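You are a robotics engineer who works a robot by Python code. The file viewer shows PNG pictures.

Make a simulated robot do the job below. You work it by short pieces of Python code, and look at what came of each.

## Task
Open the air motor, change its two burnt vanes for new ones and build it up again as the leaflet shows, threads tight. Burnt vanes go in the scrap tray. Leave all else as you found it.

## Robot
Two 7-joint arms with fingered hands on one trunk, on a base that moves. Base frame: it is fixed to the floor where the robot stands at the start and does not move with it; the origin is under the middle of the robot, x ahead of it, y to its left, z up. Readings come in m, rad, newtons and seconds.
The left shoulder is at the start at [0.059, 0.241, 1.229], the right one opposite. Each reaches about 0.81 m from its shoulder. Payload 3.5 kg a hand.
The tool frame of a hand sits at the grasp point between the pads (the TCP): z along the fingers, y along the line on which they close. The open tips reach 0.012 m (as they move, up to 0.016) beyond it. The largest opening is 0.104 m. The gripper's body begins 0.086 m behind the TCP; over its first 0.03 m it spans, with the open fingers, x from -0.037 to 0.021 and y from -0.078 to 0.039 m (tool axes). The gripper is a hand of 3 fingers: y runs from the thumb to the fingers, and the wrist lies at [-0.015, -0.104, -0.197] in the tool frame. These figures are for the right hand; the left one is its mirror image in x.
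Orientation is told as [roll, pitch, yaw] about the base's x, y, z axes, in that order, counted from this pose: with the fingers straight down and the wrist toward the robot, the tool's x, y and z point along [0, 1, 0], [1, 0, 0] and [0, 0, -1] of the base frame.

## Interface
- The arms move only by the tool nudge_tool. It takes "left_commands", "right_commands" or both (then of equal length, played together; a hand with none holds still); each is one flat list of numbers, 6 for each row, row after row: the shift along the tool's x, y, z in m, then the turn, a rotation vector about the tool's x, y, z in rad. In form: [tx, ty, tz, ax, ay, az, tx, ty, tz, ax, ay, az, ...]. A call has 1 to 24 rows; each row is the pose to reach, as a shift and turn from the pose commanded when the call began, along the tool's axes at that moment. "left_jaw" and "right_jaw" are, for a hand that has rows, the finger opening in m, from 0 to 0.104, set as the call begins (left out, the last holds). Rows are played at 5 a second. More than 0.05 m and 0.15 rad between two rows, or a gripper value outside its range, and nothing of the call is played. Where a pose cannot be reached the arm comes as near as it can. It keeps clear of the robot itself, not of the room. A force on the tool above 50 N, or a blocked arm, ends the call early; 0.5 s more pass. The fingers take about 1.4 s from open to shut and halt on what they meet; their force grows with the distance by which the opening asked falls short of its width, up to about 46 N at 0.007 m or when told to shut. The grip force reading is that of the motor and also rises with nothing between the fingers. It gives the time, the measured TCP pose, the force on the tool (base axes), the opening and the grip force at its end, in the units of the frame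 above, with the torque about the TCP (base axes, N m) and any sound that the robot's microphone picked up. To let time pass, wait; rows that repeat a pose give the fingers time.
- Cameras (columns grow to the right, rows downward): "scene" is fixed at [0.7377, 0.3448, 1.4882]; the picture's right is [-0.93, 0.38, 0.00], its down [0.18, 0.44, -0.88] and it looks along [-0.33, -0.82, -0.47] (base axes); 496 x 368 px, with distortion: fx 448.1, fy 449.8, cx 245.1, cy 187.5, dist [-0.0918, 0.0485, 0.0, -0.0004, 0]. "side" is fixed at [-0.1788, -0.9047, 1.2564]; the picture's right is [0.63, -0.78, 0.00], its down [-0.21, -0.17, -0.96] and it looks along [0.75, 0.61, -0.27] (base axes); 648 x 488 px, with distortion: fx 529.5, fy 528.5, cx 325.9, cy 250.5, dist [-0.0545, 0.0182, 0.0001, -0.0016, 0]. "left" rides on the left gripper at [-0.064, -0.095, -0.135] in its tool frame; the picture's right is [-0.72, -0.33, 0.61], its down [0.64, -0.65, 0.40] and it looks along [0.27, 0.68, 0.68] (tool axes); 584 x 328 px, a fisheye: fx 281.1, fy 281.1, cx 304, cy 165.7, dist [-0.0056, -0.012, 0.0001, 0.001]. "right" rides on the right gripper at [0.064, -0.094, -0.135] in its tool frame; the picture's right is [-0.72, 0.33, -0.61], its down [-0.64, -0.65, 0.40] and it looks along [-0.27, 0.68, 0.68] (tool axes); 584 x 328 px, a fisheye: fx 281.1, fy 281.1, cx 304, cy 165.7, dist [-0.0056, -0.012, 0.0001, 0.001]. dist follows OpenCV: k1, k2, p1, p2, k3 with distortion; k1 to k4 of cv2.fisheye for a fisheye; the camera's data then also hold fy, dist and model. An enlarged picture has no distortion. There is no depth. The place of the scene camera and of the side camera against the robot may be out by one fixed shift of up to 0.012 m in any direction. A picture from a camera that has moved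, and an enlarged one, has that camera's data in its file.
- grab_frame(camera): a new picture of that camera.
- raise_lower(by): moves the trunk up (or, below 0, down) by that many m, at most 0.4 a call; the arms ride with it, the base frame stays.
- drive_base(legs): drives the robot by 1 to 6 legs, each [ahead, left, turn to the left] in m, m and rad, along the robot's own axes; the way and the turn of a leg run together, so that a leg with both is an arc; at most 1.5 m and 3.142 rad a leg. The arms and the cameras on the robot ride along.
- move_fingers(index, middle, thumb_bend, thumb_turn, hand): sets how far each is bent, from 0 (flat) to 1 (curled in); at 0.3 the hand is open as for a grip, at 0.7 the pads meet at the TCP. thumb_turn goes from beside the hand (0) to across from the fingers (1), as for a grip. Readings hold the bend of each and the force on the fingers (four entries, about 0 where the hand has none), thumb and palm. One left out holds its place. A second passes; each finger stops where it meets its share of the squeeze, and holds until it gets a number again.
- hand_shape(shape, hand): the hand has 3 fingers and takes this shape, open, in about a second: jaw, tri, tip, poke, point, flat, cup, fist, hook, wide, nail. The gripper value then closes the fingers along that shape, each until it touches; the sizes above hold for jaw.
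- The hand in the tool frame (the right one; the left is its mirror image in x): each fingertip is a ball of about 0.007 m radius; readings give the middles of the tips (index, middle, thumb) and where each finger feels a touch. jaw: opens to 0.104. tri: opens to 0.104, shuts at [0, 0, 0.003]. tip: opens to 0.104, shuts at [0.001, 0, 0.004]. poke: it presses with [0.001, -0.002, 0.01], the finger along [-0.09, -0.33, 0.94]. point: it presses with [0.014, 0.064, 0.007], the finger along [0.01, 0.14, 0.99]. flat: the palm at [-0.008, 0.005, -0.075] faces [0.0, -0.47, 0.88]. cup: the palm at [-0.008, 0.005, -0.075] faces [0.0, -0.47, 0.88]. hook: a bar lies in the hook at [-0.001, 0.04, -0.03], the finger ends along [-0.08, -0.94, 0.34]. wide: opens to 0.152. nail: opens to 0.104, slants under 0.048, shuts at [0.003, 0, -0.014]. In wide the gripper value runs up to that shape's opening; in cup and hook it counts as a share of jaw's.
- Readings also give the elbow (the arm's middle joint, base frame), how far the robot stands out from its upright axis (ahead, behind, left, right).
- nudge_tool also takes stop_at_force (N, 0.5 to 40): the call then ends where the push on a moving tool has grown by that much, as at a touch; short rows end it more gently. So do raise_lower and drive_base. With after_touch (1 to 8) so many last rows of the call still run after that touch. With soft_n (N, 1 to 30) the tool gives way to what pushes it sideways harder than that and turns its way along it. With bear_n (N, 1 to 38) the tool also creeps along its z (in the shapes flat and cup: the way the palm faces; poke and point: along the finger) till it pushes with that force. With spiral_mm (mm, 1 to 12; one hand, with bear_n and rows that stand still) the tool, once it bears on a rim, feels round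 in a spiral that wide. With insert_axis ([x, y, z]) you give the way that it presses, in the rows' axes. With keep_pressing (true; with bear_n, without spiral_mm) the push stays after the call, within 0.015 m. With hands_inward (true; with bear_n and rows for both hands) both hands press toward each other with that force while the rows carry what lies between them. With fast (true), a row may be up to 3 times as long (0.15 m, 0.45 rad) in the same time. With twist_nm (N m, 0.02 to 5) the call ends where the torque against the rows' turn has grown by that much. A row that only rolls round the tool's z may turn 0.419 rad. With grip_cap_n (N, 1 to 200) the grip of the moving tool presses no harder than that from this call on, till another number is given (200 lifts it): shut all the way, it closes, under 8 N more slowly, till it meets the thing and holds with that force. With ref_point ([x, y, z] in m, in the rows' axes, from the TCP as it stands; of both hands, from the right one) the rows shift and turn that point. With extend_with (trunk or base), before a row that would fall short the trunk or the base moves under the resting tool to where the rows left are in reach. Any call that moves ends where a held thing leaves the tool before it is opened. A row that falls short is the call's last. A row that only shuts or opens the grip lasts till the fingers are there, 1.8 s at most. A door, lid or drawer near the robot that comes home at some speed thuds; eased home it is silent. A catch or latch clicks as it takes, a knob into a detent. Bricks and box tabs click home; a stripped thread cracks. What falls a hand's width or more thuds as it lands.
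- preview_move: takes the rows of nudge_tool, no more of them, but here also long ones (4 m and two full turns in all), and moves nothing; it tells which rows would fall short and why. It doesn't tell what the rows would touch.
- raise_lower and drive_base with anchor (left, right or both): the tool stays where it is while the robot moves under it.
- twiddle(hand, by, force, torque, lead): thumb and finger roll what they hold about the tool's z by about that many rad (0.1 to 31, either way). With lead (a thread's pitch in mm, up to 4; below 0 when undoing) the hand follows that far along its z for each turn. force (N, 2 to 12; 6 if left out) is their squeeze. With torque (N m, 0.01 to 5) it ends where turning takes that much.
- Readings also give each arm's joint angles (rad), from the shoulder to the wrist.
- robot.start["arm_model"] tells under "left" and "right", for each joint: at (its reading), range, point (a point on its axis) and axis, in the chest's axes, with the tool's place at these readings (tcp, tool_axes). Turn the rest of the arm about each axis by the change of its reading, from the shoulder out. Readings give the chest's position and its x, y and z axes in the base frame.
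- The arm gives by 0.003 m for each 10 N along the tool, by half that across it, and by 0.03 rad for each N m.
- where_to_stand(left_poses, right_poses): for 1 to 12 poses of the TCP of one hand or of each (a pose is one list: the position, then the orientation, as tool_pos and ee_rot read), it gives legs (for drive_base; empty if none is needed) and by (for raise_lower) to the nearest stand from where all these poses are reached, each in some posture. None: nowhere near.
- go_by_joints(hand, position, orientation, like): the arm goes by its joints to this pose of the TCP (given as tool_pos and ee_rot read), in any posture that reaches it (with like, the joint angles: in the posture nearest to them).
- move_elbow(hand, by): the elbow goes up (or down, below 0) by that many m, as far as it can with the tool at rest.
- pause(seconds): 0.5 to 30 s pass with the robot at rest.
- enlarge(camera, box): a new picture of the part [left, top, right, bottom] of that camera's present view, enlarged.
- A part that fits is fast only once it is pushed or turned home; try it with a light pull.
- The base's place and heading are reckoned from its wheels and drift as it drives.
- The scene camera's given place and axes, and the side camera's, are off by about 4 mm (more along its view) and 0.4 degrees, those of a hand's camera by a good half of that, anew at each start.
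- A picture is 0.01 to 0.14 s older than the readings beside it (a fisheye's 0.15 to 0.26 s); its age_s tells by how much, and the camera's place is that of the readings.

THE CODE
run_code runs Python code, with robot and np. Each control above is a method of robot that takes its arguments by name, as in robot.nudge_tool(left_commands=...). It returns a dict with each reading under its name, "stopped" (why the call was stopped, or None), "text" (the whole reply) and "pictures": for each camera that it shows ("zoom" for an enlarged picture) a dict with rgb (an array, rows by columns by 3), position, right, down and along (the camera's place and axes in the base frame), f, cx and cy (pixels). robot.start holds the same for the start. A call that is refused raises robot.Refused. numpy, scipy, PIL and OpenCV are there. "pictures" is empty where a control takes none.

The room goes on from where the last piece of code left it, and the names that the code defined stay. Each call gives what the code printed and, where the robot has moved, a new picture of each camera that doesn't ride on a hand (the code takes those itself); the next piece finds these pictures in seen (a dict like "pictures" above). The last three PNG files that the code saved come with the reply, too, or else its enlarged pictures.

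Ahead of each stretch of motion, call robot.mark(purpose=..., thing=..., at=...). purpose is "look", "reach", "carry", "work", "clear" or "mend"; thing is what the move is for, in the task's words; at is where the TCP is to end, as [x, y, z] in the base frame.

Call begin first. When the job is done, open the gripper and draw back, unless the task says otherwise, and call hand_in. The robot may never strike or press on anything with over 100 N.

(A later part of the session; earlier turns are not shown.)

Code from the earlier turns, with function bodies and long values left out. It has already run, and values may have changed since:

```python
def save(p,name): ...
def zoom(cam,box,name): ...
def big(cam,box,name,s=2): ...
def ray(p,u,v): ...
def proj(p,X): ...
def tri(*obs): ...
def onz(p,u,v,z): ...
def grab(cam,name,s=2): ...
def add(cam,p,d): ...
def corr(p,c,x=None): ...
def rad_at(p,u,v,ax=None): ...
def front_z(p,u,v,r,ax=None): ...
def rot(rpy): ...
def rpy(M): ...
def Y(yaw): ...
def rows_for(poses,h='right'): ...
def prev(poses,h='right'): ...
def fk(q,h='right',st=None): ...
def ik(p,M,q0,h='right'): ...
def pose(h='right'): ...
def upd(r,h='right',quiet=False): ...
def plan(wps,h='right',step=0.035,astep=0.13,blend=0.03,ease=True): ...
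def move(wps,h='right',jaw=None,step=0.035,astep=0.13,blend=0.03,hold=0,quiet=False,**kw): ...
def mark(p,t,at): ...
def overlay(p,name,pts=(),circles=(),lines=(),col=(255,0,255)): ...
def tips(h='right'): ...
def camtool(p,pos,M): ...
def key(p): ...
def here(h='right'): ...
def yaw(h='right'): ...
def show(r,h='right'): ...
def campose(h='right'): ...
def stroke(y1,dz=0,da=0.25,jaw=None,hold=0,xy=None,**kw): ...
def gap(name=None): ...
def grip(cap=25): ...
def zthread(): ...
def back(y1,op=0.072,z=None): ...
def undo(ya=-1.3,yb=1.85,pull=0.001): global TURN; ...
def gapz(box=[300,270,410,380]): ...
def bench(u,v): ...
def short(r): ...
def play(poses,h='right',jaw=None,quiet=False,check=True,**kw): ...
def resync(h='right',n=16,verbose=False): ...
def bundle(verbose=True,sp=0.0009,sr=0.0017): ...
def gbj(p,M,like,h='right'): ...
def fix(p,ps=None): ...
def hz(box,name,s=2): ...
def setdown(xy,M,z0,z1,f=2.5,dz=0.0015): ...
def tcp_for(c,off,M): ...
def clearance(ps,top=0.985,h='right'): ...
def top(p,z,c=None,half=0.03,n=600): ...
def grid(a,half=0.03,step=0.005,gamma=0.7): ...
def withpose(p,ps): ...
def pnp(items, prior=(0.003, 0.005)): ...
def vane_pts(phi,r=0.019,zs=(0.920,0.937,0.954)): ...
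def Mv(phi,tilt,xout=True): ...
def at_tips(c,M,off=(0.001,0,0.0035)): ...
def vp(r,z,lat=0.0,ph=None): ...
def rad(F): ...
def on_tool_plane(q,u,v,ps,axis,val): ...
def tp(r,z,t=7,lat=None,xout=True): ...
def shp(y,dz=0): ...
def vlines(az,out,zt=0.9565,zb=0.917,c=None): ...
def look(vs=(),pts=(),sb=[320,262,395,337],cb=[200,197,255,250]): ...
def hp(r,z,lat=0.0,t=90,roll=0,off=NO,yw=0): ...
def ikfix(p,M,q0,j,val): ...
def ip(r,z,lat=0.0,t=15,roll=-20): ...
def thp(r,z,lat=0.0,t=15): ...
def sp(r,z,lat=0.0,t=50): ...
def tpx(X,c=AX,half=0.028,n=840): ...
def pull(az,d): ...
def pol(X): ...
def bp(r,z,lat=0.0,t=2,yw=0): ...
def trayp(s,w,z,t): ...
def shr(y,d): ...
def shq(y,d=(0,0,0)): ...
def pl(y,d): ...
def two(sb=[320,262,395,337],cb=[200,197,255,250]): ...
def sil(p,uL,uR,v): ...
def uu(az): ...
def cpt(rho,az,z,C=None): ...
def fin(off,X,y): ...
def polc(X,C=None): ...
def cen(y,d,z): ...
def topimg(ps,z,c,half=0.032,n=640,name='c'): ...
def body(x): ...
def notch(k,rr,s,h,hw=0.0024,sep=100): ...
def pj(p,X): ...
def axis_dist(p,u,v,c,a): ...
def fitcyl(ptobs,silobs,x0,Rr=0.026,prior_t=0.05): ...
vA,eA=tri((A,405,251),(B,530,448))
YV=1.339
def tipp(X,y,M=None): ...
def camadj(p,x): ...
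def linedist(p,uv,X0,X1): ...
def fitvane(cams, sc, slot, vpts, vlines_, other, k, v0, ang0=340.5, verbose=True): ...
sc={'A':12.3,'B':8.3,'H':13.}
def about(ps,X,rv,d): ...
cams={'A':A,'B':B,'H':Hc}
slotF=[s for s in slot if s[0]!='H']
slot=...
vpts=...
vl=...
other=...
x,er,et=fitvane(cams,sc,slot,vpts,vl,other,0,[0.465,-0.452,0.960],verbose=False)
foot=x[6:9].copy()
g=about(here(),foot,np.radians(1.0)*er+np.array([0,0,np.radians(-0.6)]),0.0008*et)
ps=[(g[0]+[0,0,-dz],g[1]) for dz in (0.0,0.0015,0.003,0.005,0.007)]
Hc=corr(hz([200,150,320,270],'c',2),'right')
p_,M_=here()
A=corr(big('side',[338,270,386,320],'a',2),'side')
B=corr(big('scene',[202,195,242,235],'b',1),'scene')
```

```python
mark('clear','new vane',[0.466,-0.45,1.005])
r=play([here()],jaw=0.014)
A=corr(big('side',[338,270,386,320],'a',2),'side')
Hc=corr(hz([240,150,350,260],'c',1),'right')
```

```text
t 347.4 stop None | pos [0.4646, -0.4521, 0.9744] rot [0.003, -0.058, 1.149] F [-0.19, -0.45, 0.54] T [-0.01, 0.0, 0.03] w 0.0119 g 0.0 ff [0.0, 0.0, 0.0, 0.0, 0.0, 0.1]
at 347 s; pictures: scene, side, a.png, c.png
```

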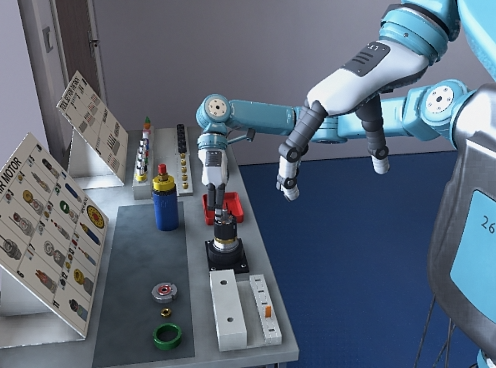

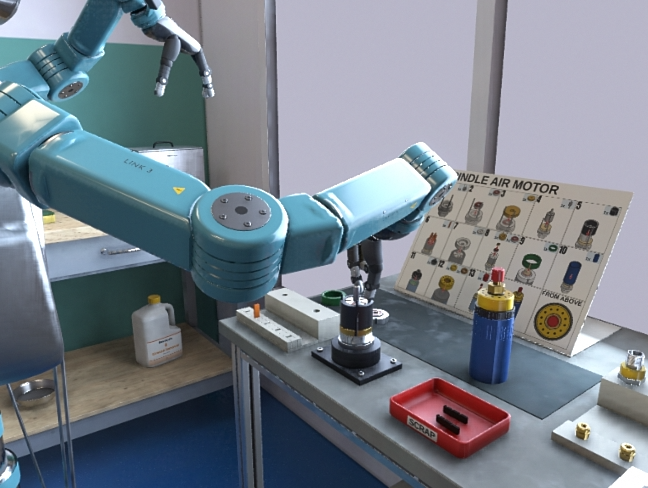

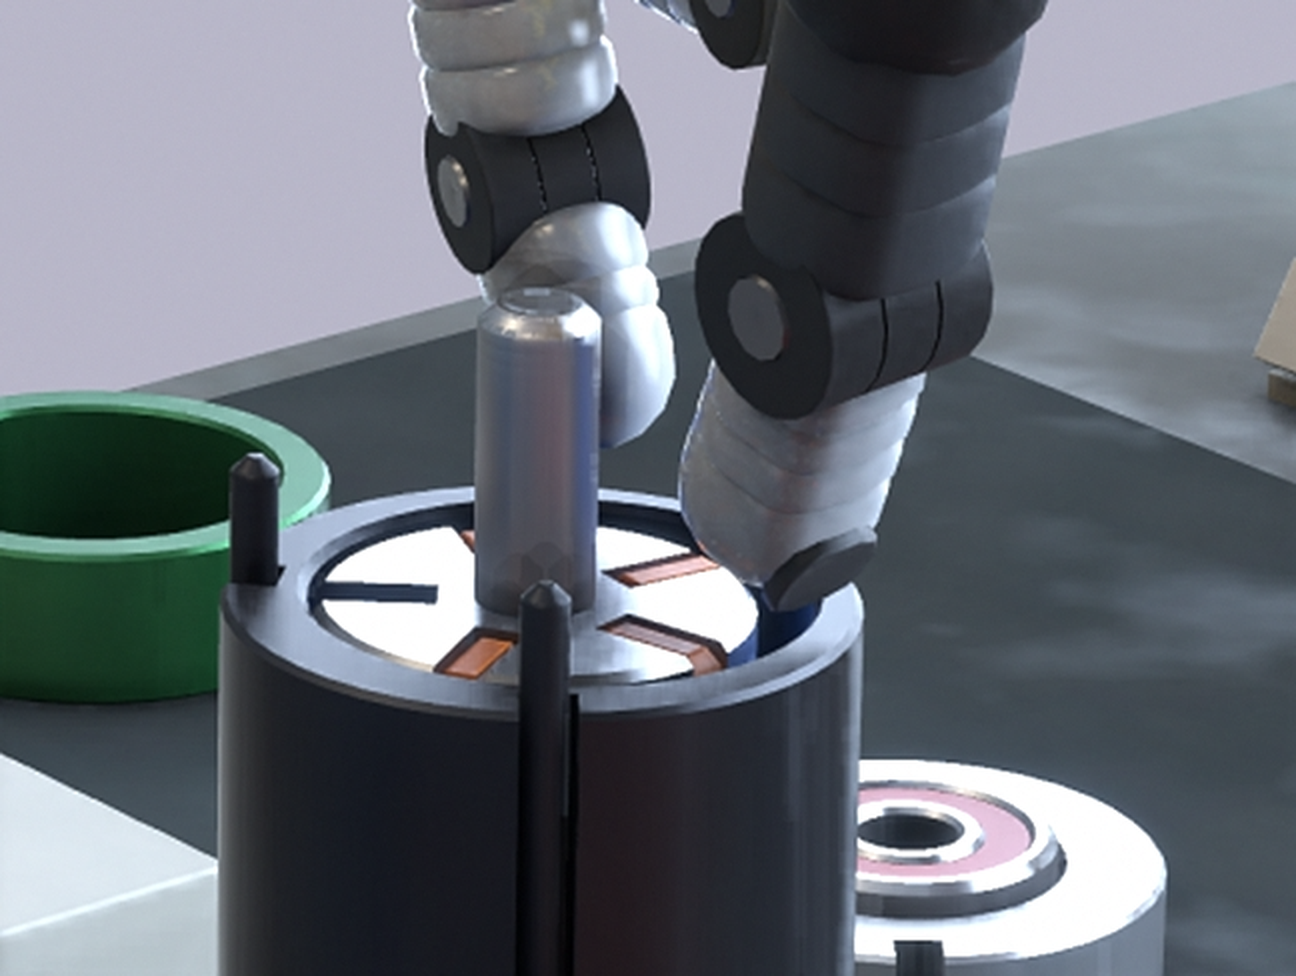

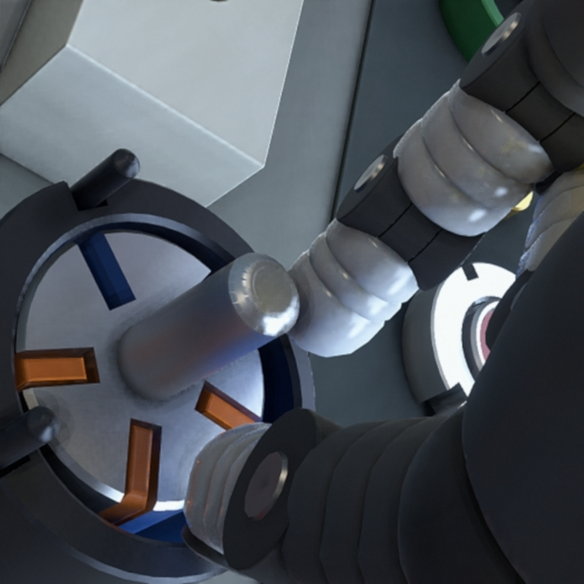

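```python
p_,M_=here()
MVp=rot([0,-0.045,YV-0.055])
offv=Y(YV)@np.array([-0.0018,-0.0010,0.0])
def vpick(z): return tipp(vA+offv+[0,0,z],0,MVp)
wps=[(p_+[0.002,0,0.034],M_),tipp([0.467,-0.395,1.006],0,rot([0,-0.05,1.2])),tipp([0.455,-0.27,0.965],0,MVp),vpick(0.03),vpick(0.012)]
ps=plan(wps,blend=0.015); print(prev(ps)['text'][:100]); print(clearance(ps+[vpick(-0.003)]))
mark('reach','new vane',list(vpick(-0.003)[0]))
r=move(wps,jaw=0.014,blend=0.015)
print(r['right_elbow'],(tips()-vA)@Y(YV))
A=corr(big('side',[235,275,285,325],'a',1),'side'); B=corr(big('scene',[248,282,288,327],'b',2),'scene')
Hc=corr(hz([240,140,360,260],'c',1),'right')
```

```text
every row is in reach
right fingertips at the last pose, as now bent (base frame): [[0.455, -0.206, 
[0.0774 0.125  0.101 ]
t 349.8 stop None | pos [0.4502, -0.2192, 0.913] rot [-0.001, -0.045, 1.283] F [0.9, 1.0, 0.3] T [-0.01, -0.01, -0.05] w 0.012 g 0.1 ff [0.0, 0.1, 0.1, 0.0, 0.0, 0.0]
[0.187, -0.4589, 1.053] [[-0.0001  0.014  -0.0147]
 [-0.008  -0.0066 -0.0654]
 [-0.0001 -0.015  -0.0139]]
at 350 s; pictures: scene, side, a.png, b.png, c.png
```

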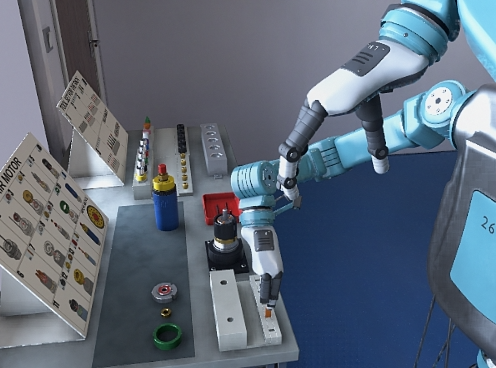

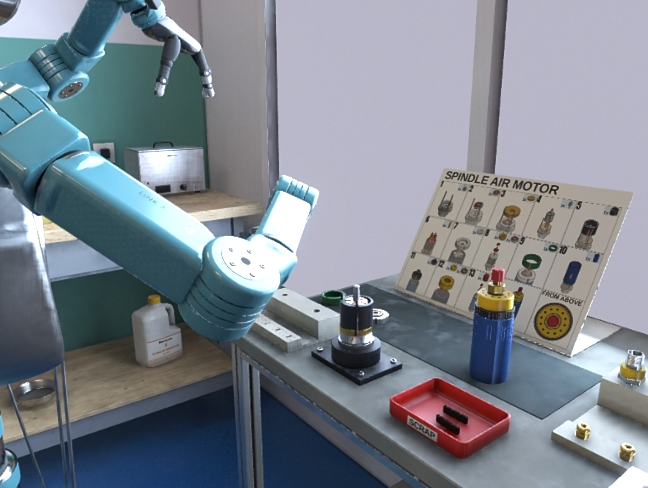

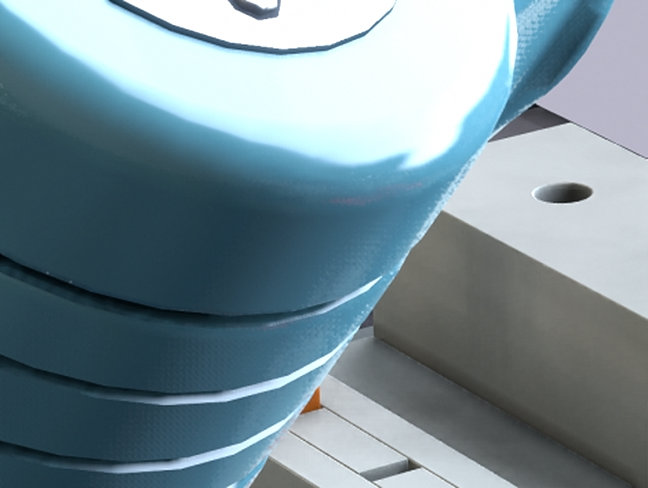

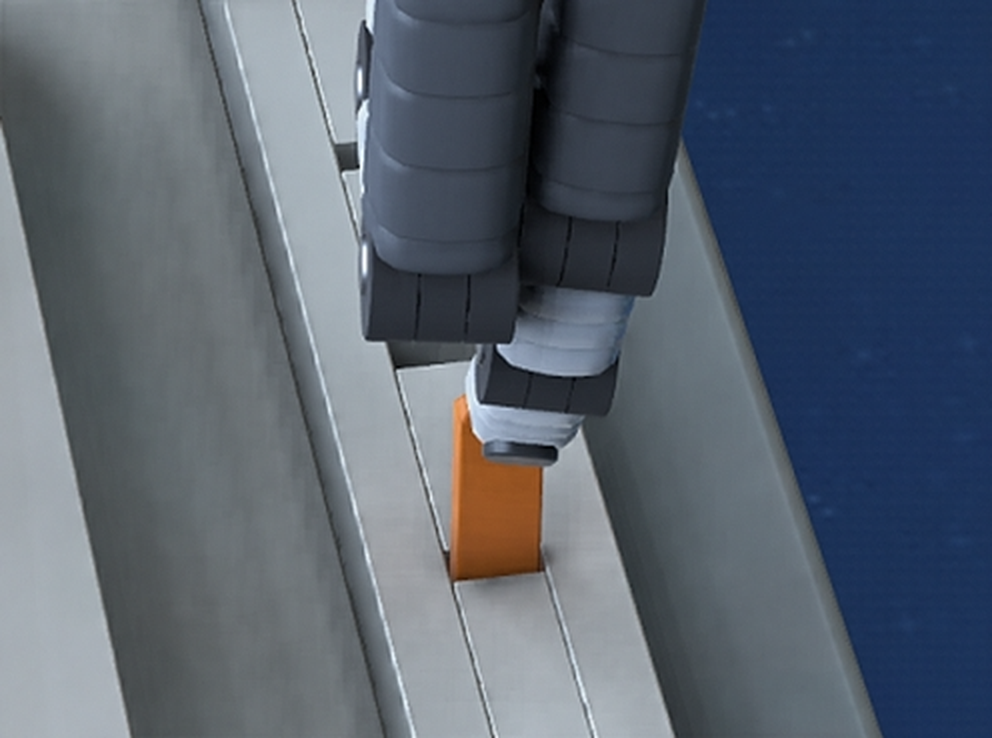

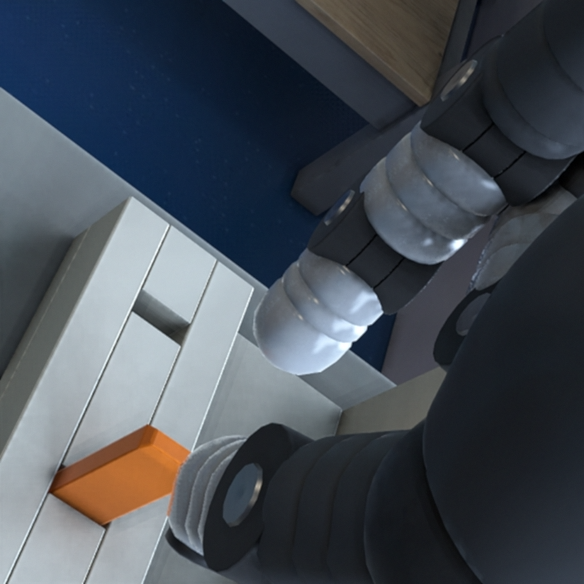

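```python
T=tips(); print(pj(B,T[0]), pj(B,T[0]+[-0.0012,0.0009,-0.0025]))
Xi=onz(B,523,410,T[0][2]-0.003); print((Xi-vA)@Y(YV))
r=play([vpick(z) for z in (0.005,-0.001,-0.0038)],stop_at_force=2.5)
print((tips()-vA)@Y(YV))
B=corr(big('scene',[248,282,288,327],'b',2),'scene')
Hc=corr(hz([250,150,350,250],'c',1),'right')
```

```text
[526.5454 382.8634] [538.7802 401.639 ]
[-0.0007  0.0151 -0.0117]
t 351.0 stop None | pos [0.4507, -0.2186, 0.8954] rot [-0.002, -0.045, 1.282] F [0.2, 0.9, -0.5] T [-0.02, 0.0, -0.01] w 0.012 g 0.0 ff [0.0, 0.0, 0.0, 0.1, 0.0, 0.0]
[[-0.0005  0.0147  0.0029]
 [-0.0083 -0.0059 -0.0478]
 [-0.0004 -0.0143  0.0037]]
at 351 s; pictures: scene, side, b.png, c.png
```

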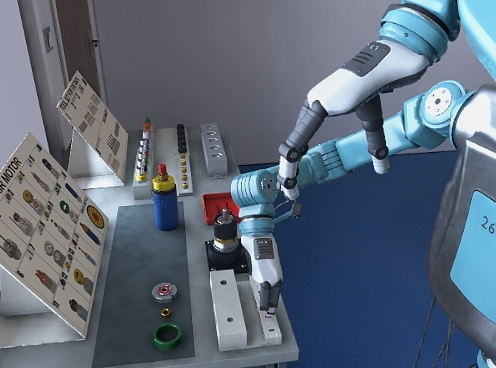

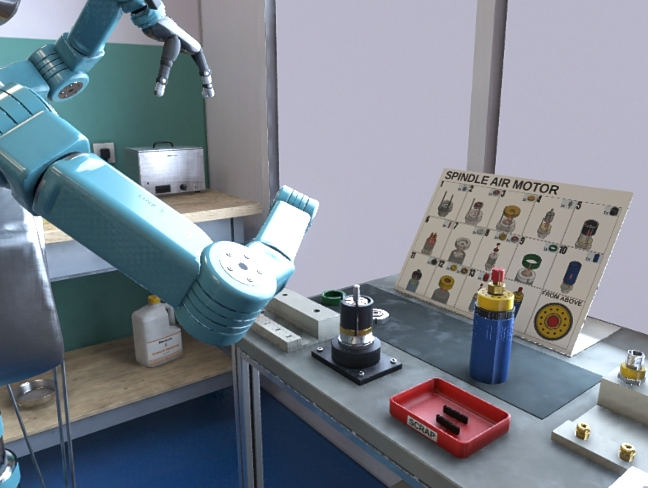

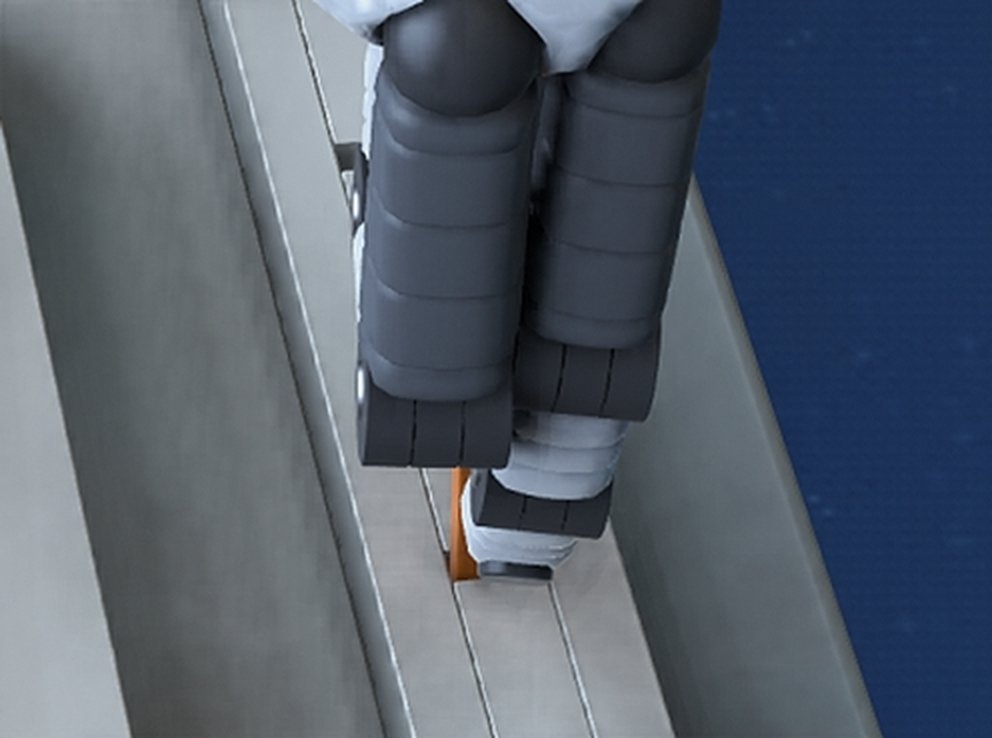

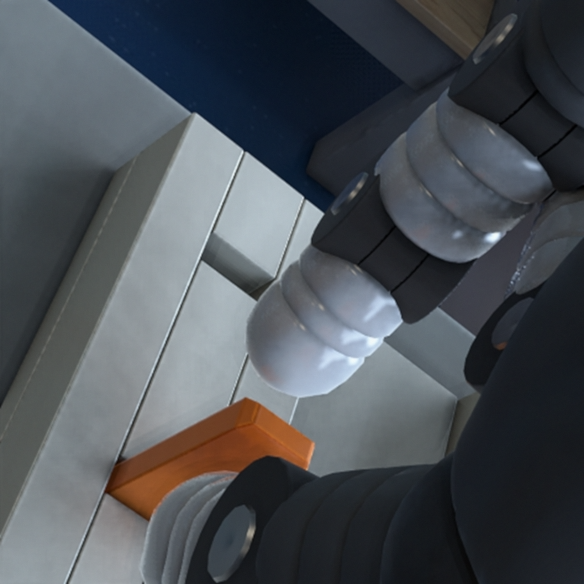

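```python
p_,M_=here(); p_=p_+M_@np.array([0.0008,0,0])
r=play([(p_,M_)]*3,jaw=0,grip_cap_n=6)
B=corr(big('scene',[248,282,288,327],'b',1),'scene')
Hc=corr(hz([250,150,350,250],'c',1),'right')
A=corr(big('side',[338,282,376,312],'a',2),'side')
```

```text
t 352.6 stop None | pos [0.4493, -0.218, 0.8961] rot [-0.002, -0.045, 1.282] F [-0.24, -0.28, 0.22] T [-0.02, 0.01, -0.01] w 0.0 g 5.6 ff [6.2, 0.0, 0.0, 0.0, 6.8, 0.1]
    {'right_touch': [[0.0017, 0.0028, 0.0038], None, [-0.0003, -0.0005, 0.0029]]}
at 353 s; pictures: scene, side, b.png, c.png, a.png
```

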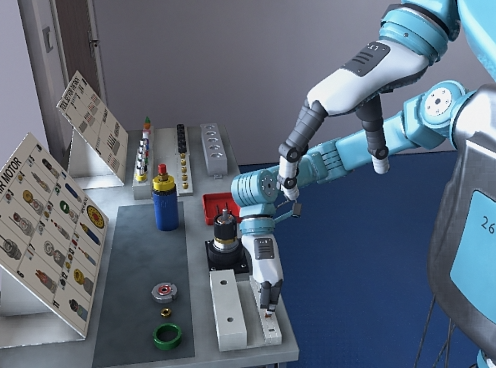

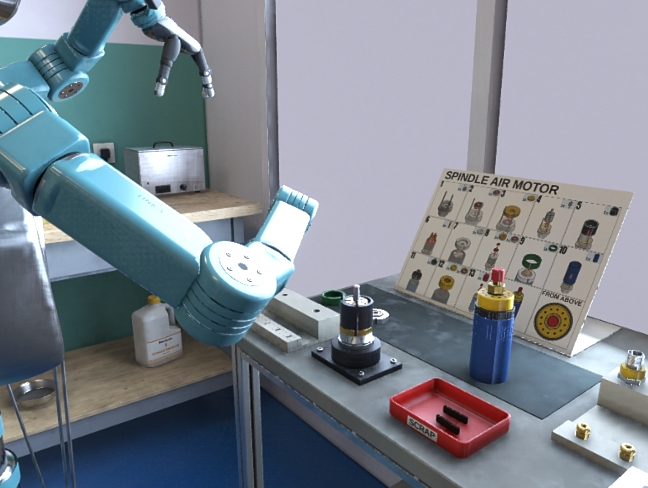

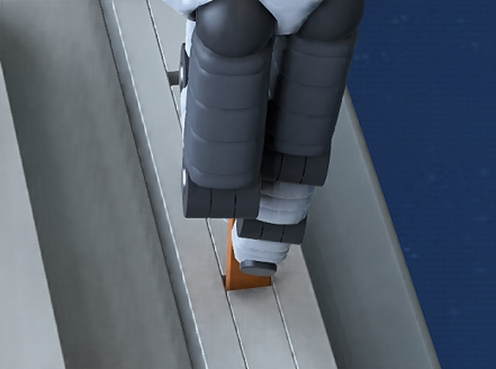

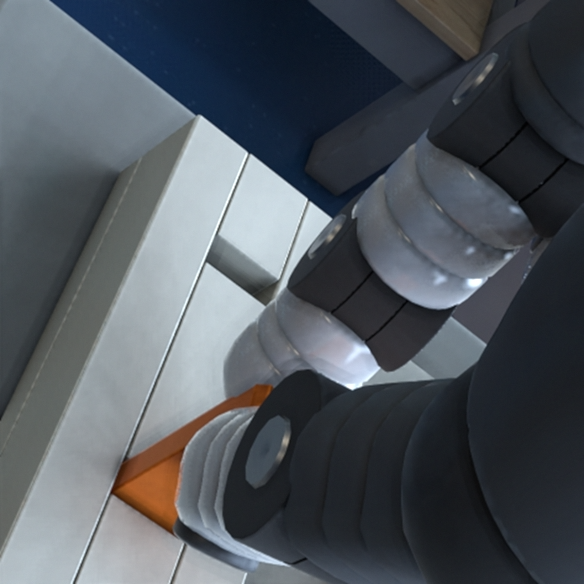

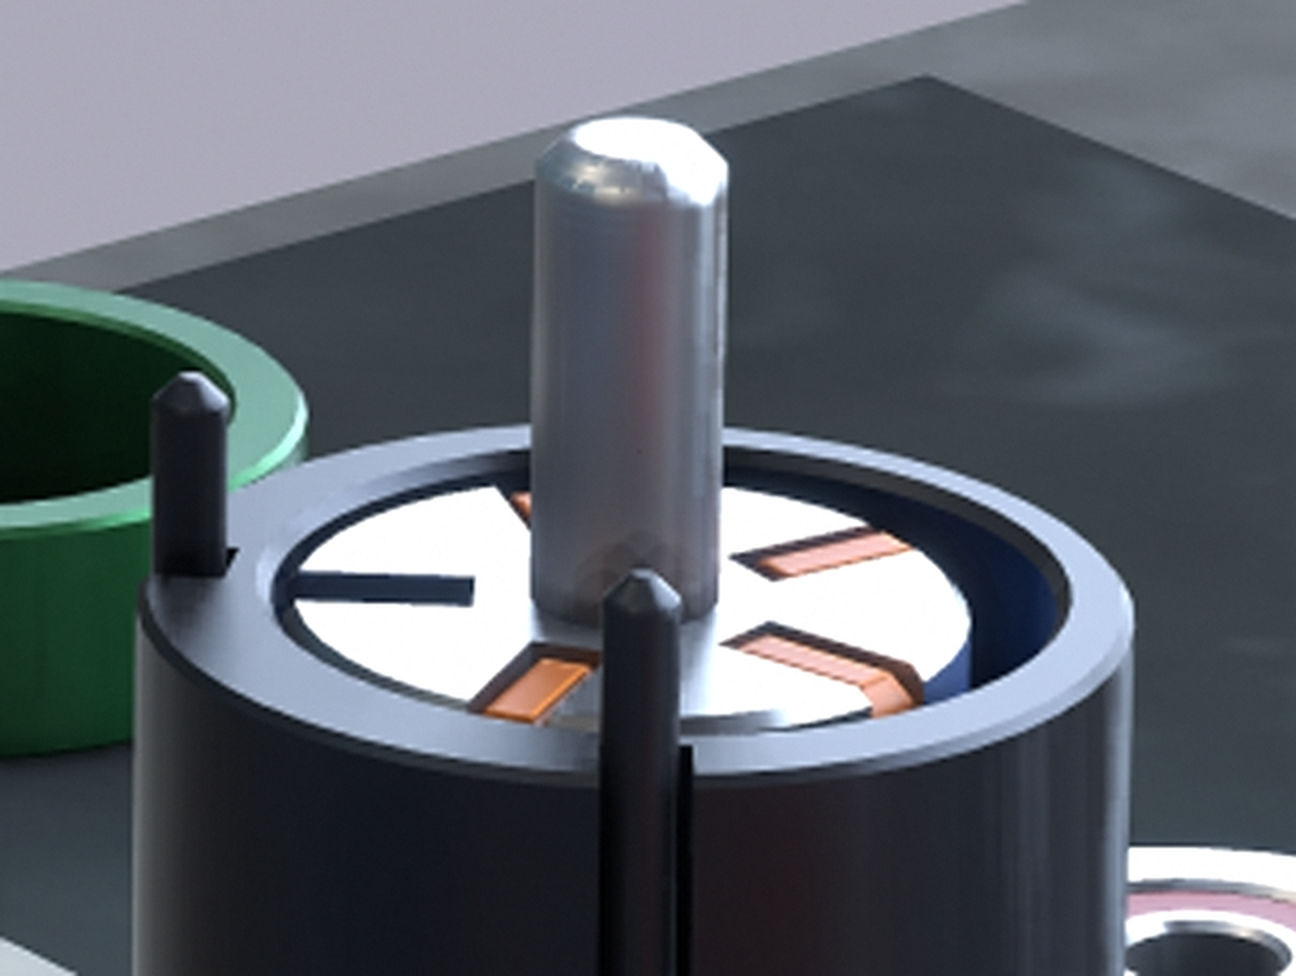

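```python
AZ2=123.6; Cr=np.array([0.4513,-0.4467])
T2=cpt(0.0137,AZ2,0.957,Cr); M2=rot([0,-0.05,np.radians(AZ2-90)-0.06])
mark('carry','new vane',list(tipp(T2+[0,0,0.012],0,M2)[0]))
p_,M_=here()
r=play([(p_+[0,0,dz],M_) for dz in (0.004,0.010,0.018)],stop_at_force=4)
wps=[(p_+[0.0,-0.002,0.042],M_),tipp([0.449,-0.30,1.0],0,rot([0,-0.05,1.0])),tipp([0.4465,-0.39,1.024],0,rot([0,-0.05,0.65])),tipp(T2+[0,0,0.063],0,M2),tipp(T2+[0,0,0.047],0,M2)]
r=move(wps,blend=0.012)
A=corr(big('side',[326,262,374,312],'a',2),'side'); B=corr(big('scene',[208,190,248,230],'b',2),'scene')
Hc=corr(hz([200,150,320,270],'c',2),'right')
```

```text
t 353.9 stop None | pos [0.4494, -0.2177, 0.912] rot [-0.003, -0.044, 1.281] F [-0.1, -0.7, 0.0] T [-0.02, 0.0, -0.01] w 0.0 g 6.1 ff [6.5, 0.0, 0.0, 0.0, 6.4, 0.1]
    {'right_touch': [[0.0011, 0.0032, 0.0039], None, [0.0008, -0.0013, 0.0037]]}
t 356.4 stop None | pos [0.4451, -0.4341, 1.0064] rot [-0.003, -0.048, 0.525] F [0.2, 0.0, 0.6] T [0.02, 0.0, 0.0] w 0.0 g 5.6 ff [6.5, 0.1, 0.0, 0.0, 6.5, 0.1]
    {'right_touch': [[0.0017, 0.0028, 0.004], None, [0.0011, -0.0009, 0.0032]]}
at 356 s; pictures: scene, side, a.png, b.png, c.png
```

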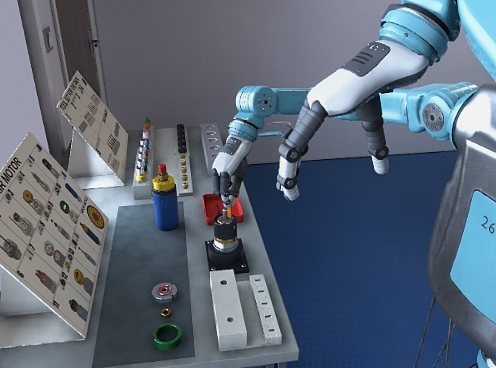

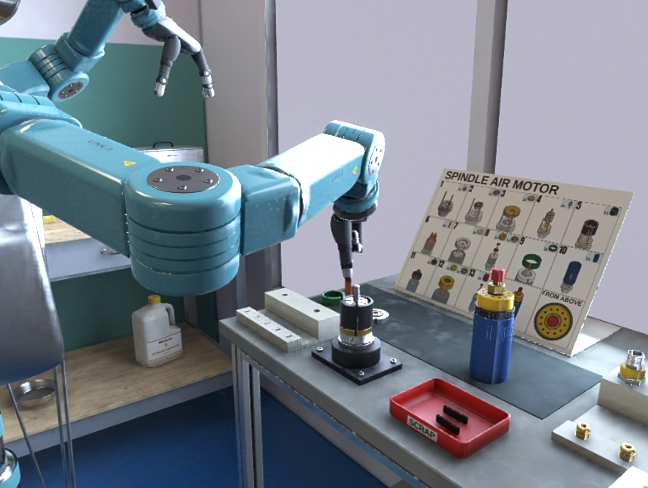

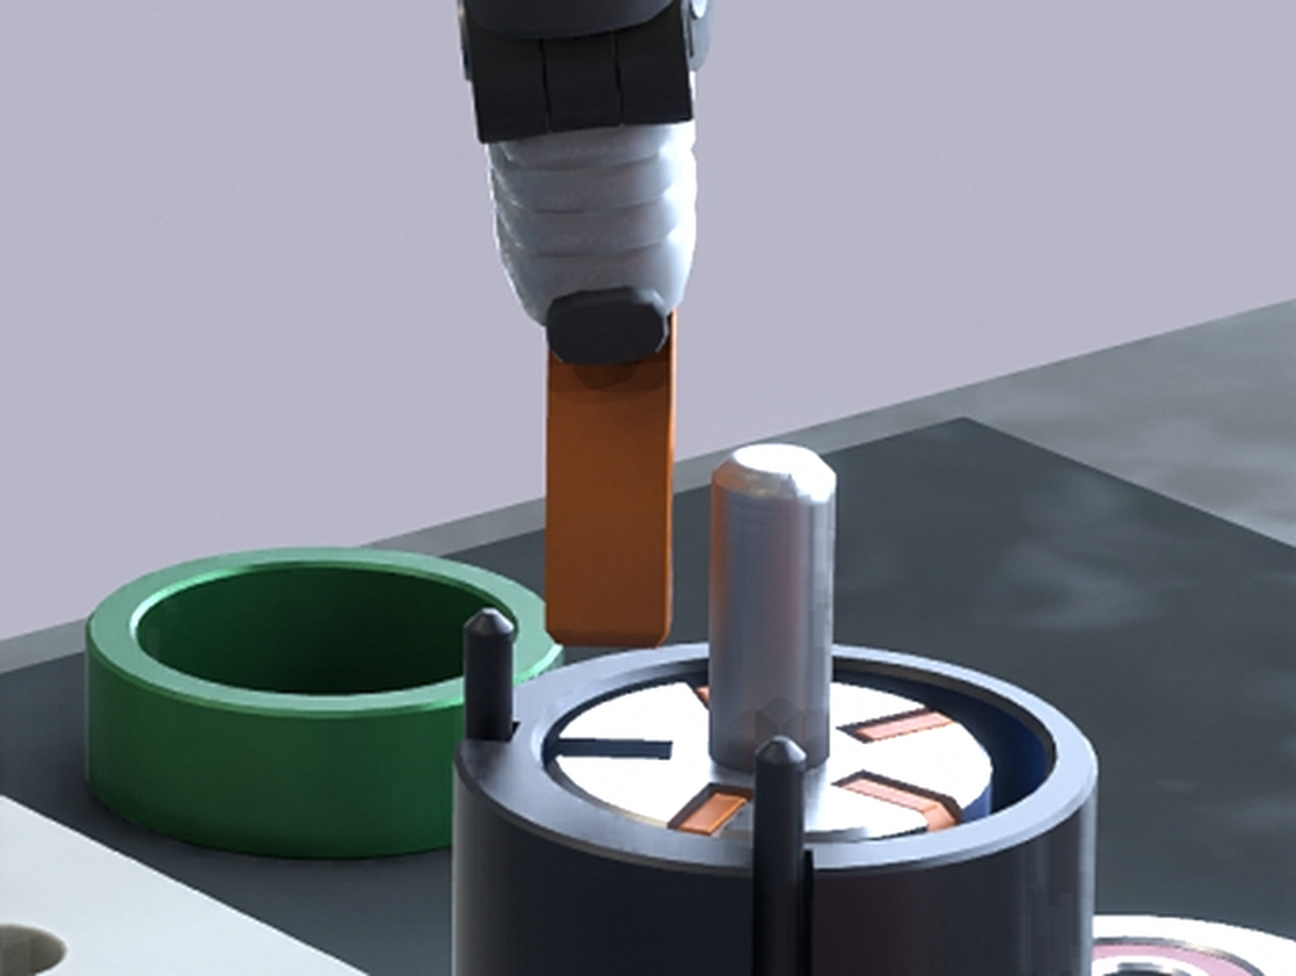

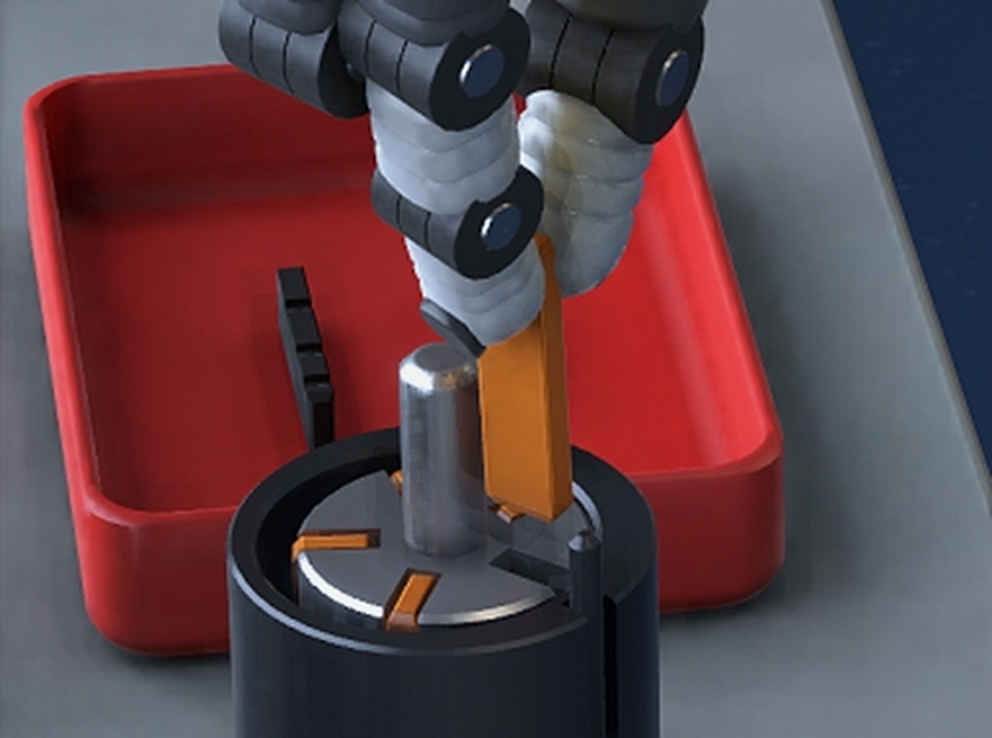

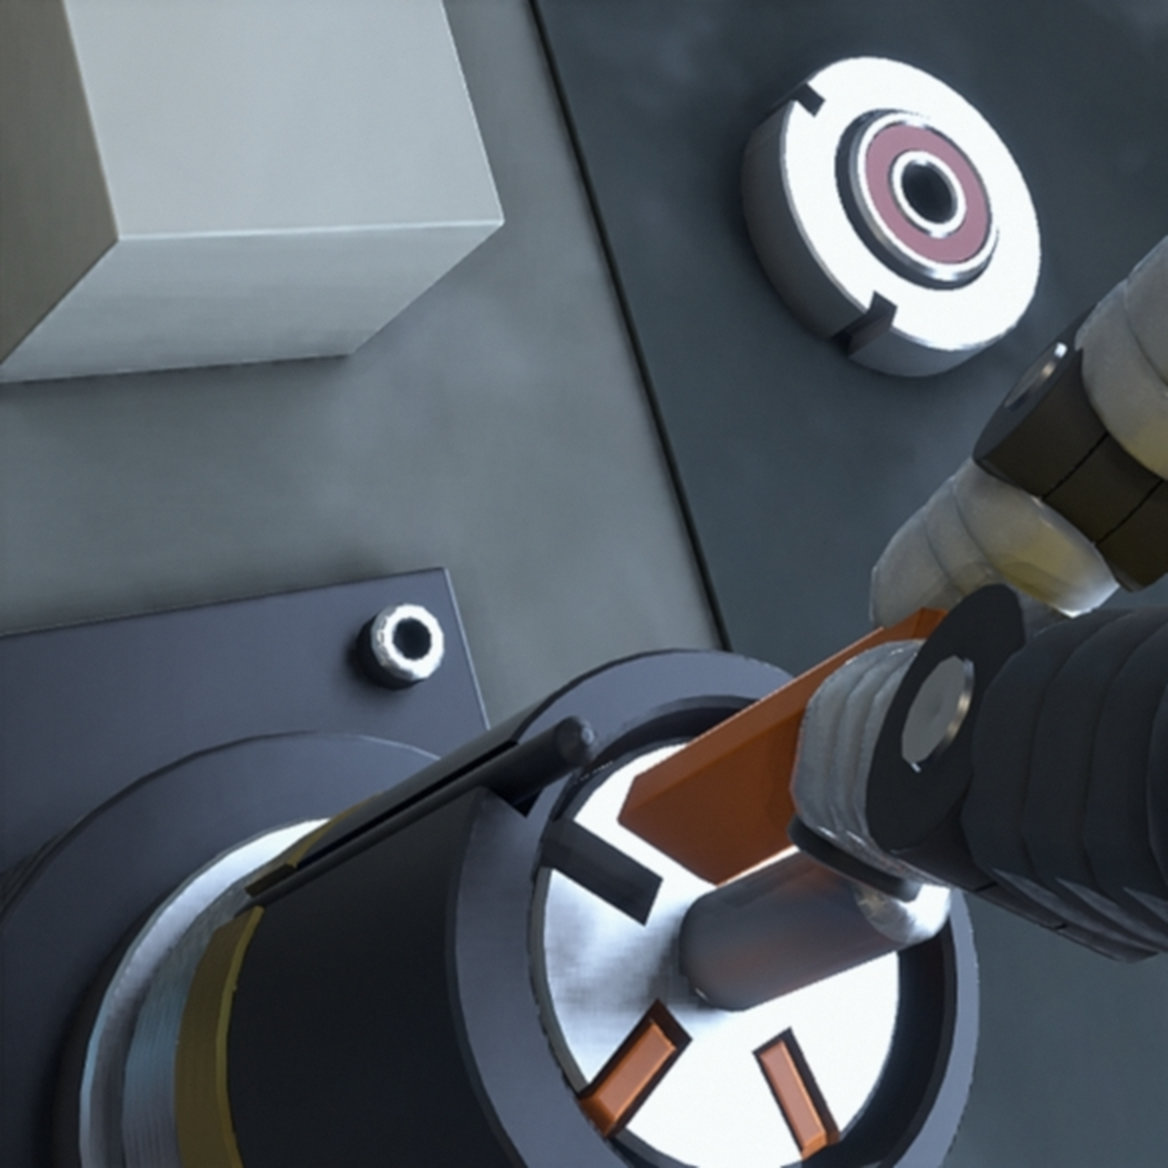

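```python
cams={'A':A,'B':B,'H':Hc}
slotF=[('A',(672,742),2,-1,None),('A',(672,759),2,1,None),('A',(839,728),0,1,None),('A',(864,742),0,-1,None),
('B',(487,562),2,-1,None),('B',(506,547),2,1,None),('B',(379,528),0,-1,None),('B',(379,547),0,1,None),('B',(408,567),1,-1,None),('B',(441,571),1,1,None)]
slot=slotF+[('H',(662,880),2,-1,None),('H',(645,923),2,1,None),('H',(660,999),3,-1,None),('H',(692,1037),3,1,None),('H',(754,1052),4,-1,None),('H',(792,1028),4,1,None)]
vpts=[('A',(545,632),1,1,0),('A',(664,637),-1,1,0),('B',(485,492),-1,-1,0),('B',(555,516),1,-1,0),('B',(572,503),1,1,0),('H',(618,820),1,1,0),('H',(717,885),-1,1,0),('H',(636,778),1,-1,0)]
vl=[('A',(548,370),1,1),('A',(676,330),-1,-1),('A',(671,625),-1,-1),('B',(481,370),-1,-1),('B',(545,330),1,-1),('B',(558,270),1,1),('H',(900,622),1,-1),('H',(790,722),1,1)]
other=[('H',(582,738),np.array([0.4414,-0.4257,0.9674]))]
x,er,et=fitvane(cams,sc,slot,vpts,vl,other,2,[0.444,-0.435,0.967],ang0=339.6)
```

```text
rotor [ 0.4514 -0.4467  0.9571] slot az 123.8 rin 7.92 slot w 4.06 | W 9.81 t 3.78 rms 0.131
vane foot: rho 13.22 lat -0.44 dz 10.31 | inner gap 0.40 | yaw err -0.8 deg | top leans out 0.0, leans lat -3.1 deg
[ 0.15 -0.16 -0.04 -0.08 -0.14 -0.09  0.11  0.03  0.12  0.13  0.21  0.11  0.02  0.03 -0.   -0.09  0.02  0.05 -0.07  0.17  0.19  0.03  0.15  0.1
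  0.01  0.09  0.02  0.07  0.04 -0.08 -0.19  0.02  0.17 -0.16  0.36 -0.19  0.35  0.09 -0.1   0.21  0.1  -0.08 -0.04 -0.08 -0.14 -0.04 -0.15  0.05
 -0.24 -0.03 -0.02  0.05  0.14 -0.28 -0.04  0.13  0.3  -0.12 -0.08  0.05 -0.08 -0.1   0.03 -0.08 -0.05  0.03 -0.06  0.09] [-0.0016  0.001  -0.0016 -0.0033  0.0011 -0.0026]
at 356 s; pictures: none, as the robot has not moved
```

```python
foot=x[6:9].copy()
g=about(here(),foot,np.radians(-3.0)*er+np.array([0,0,np.radians(0.8)]),0.00044*et+0.0001*er)
p_,M_=g
r=play([(p_+[0,0,-0.003],M_),(p_+[0,0,-0.007],M_)],stop_at_force=2)
A=corr(big('side',[326,262,374,312],'a',2),'side'); B=corr(big('scene',[208,190,248,230],'b',2),'scene')
Hc=corr(hz([200,150,320,270],'c',2),'right')
```

```text
t 357.2 stop None | pos [0.442, -0.4347, 0.9999] rot [0.004, -0.097, 0.54] F [0.2, 0.1, 0.3] T [0.01, 0.03, -0.02] w 0.0 g 5.5 ff [6.6, 0.0, 0.0, 0.0, 6.5, 0.0]
    {'right_touch': [[0.0012, 0.0029, 0.0038], None, [0.0006, -0.001, 0.0044]]}
at 357 s; pictures: scene, side, a.png, b.png, c.png
```

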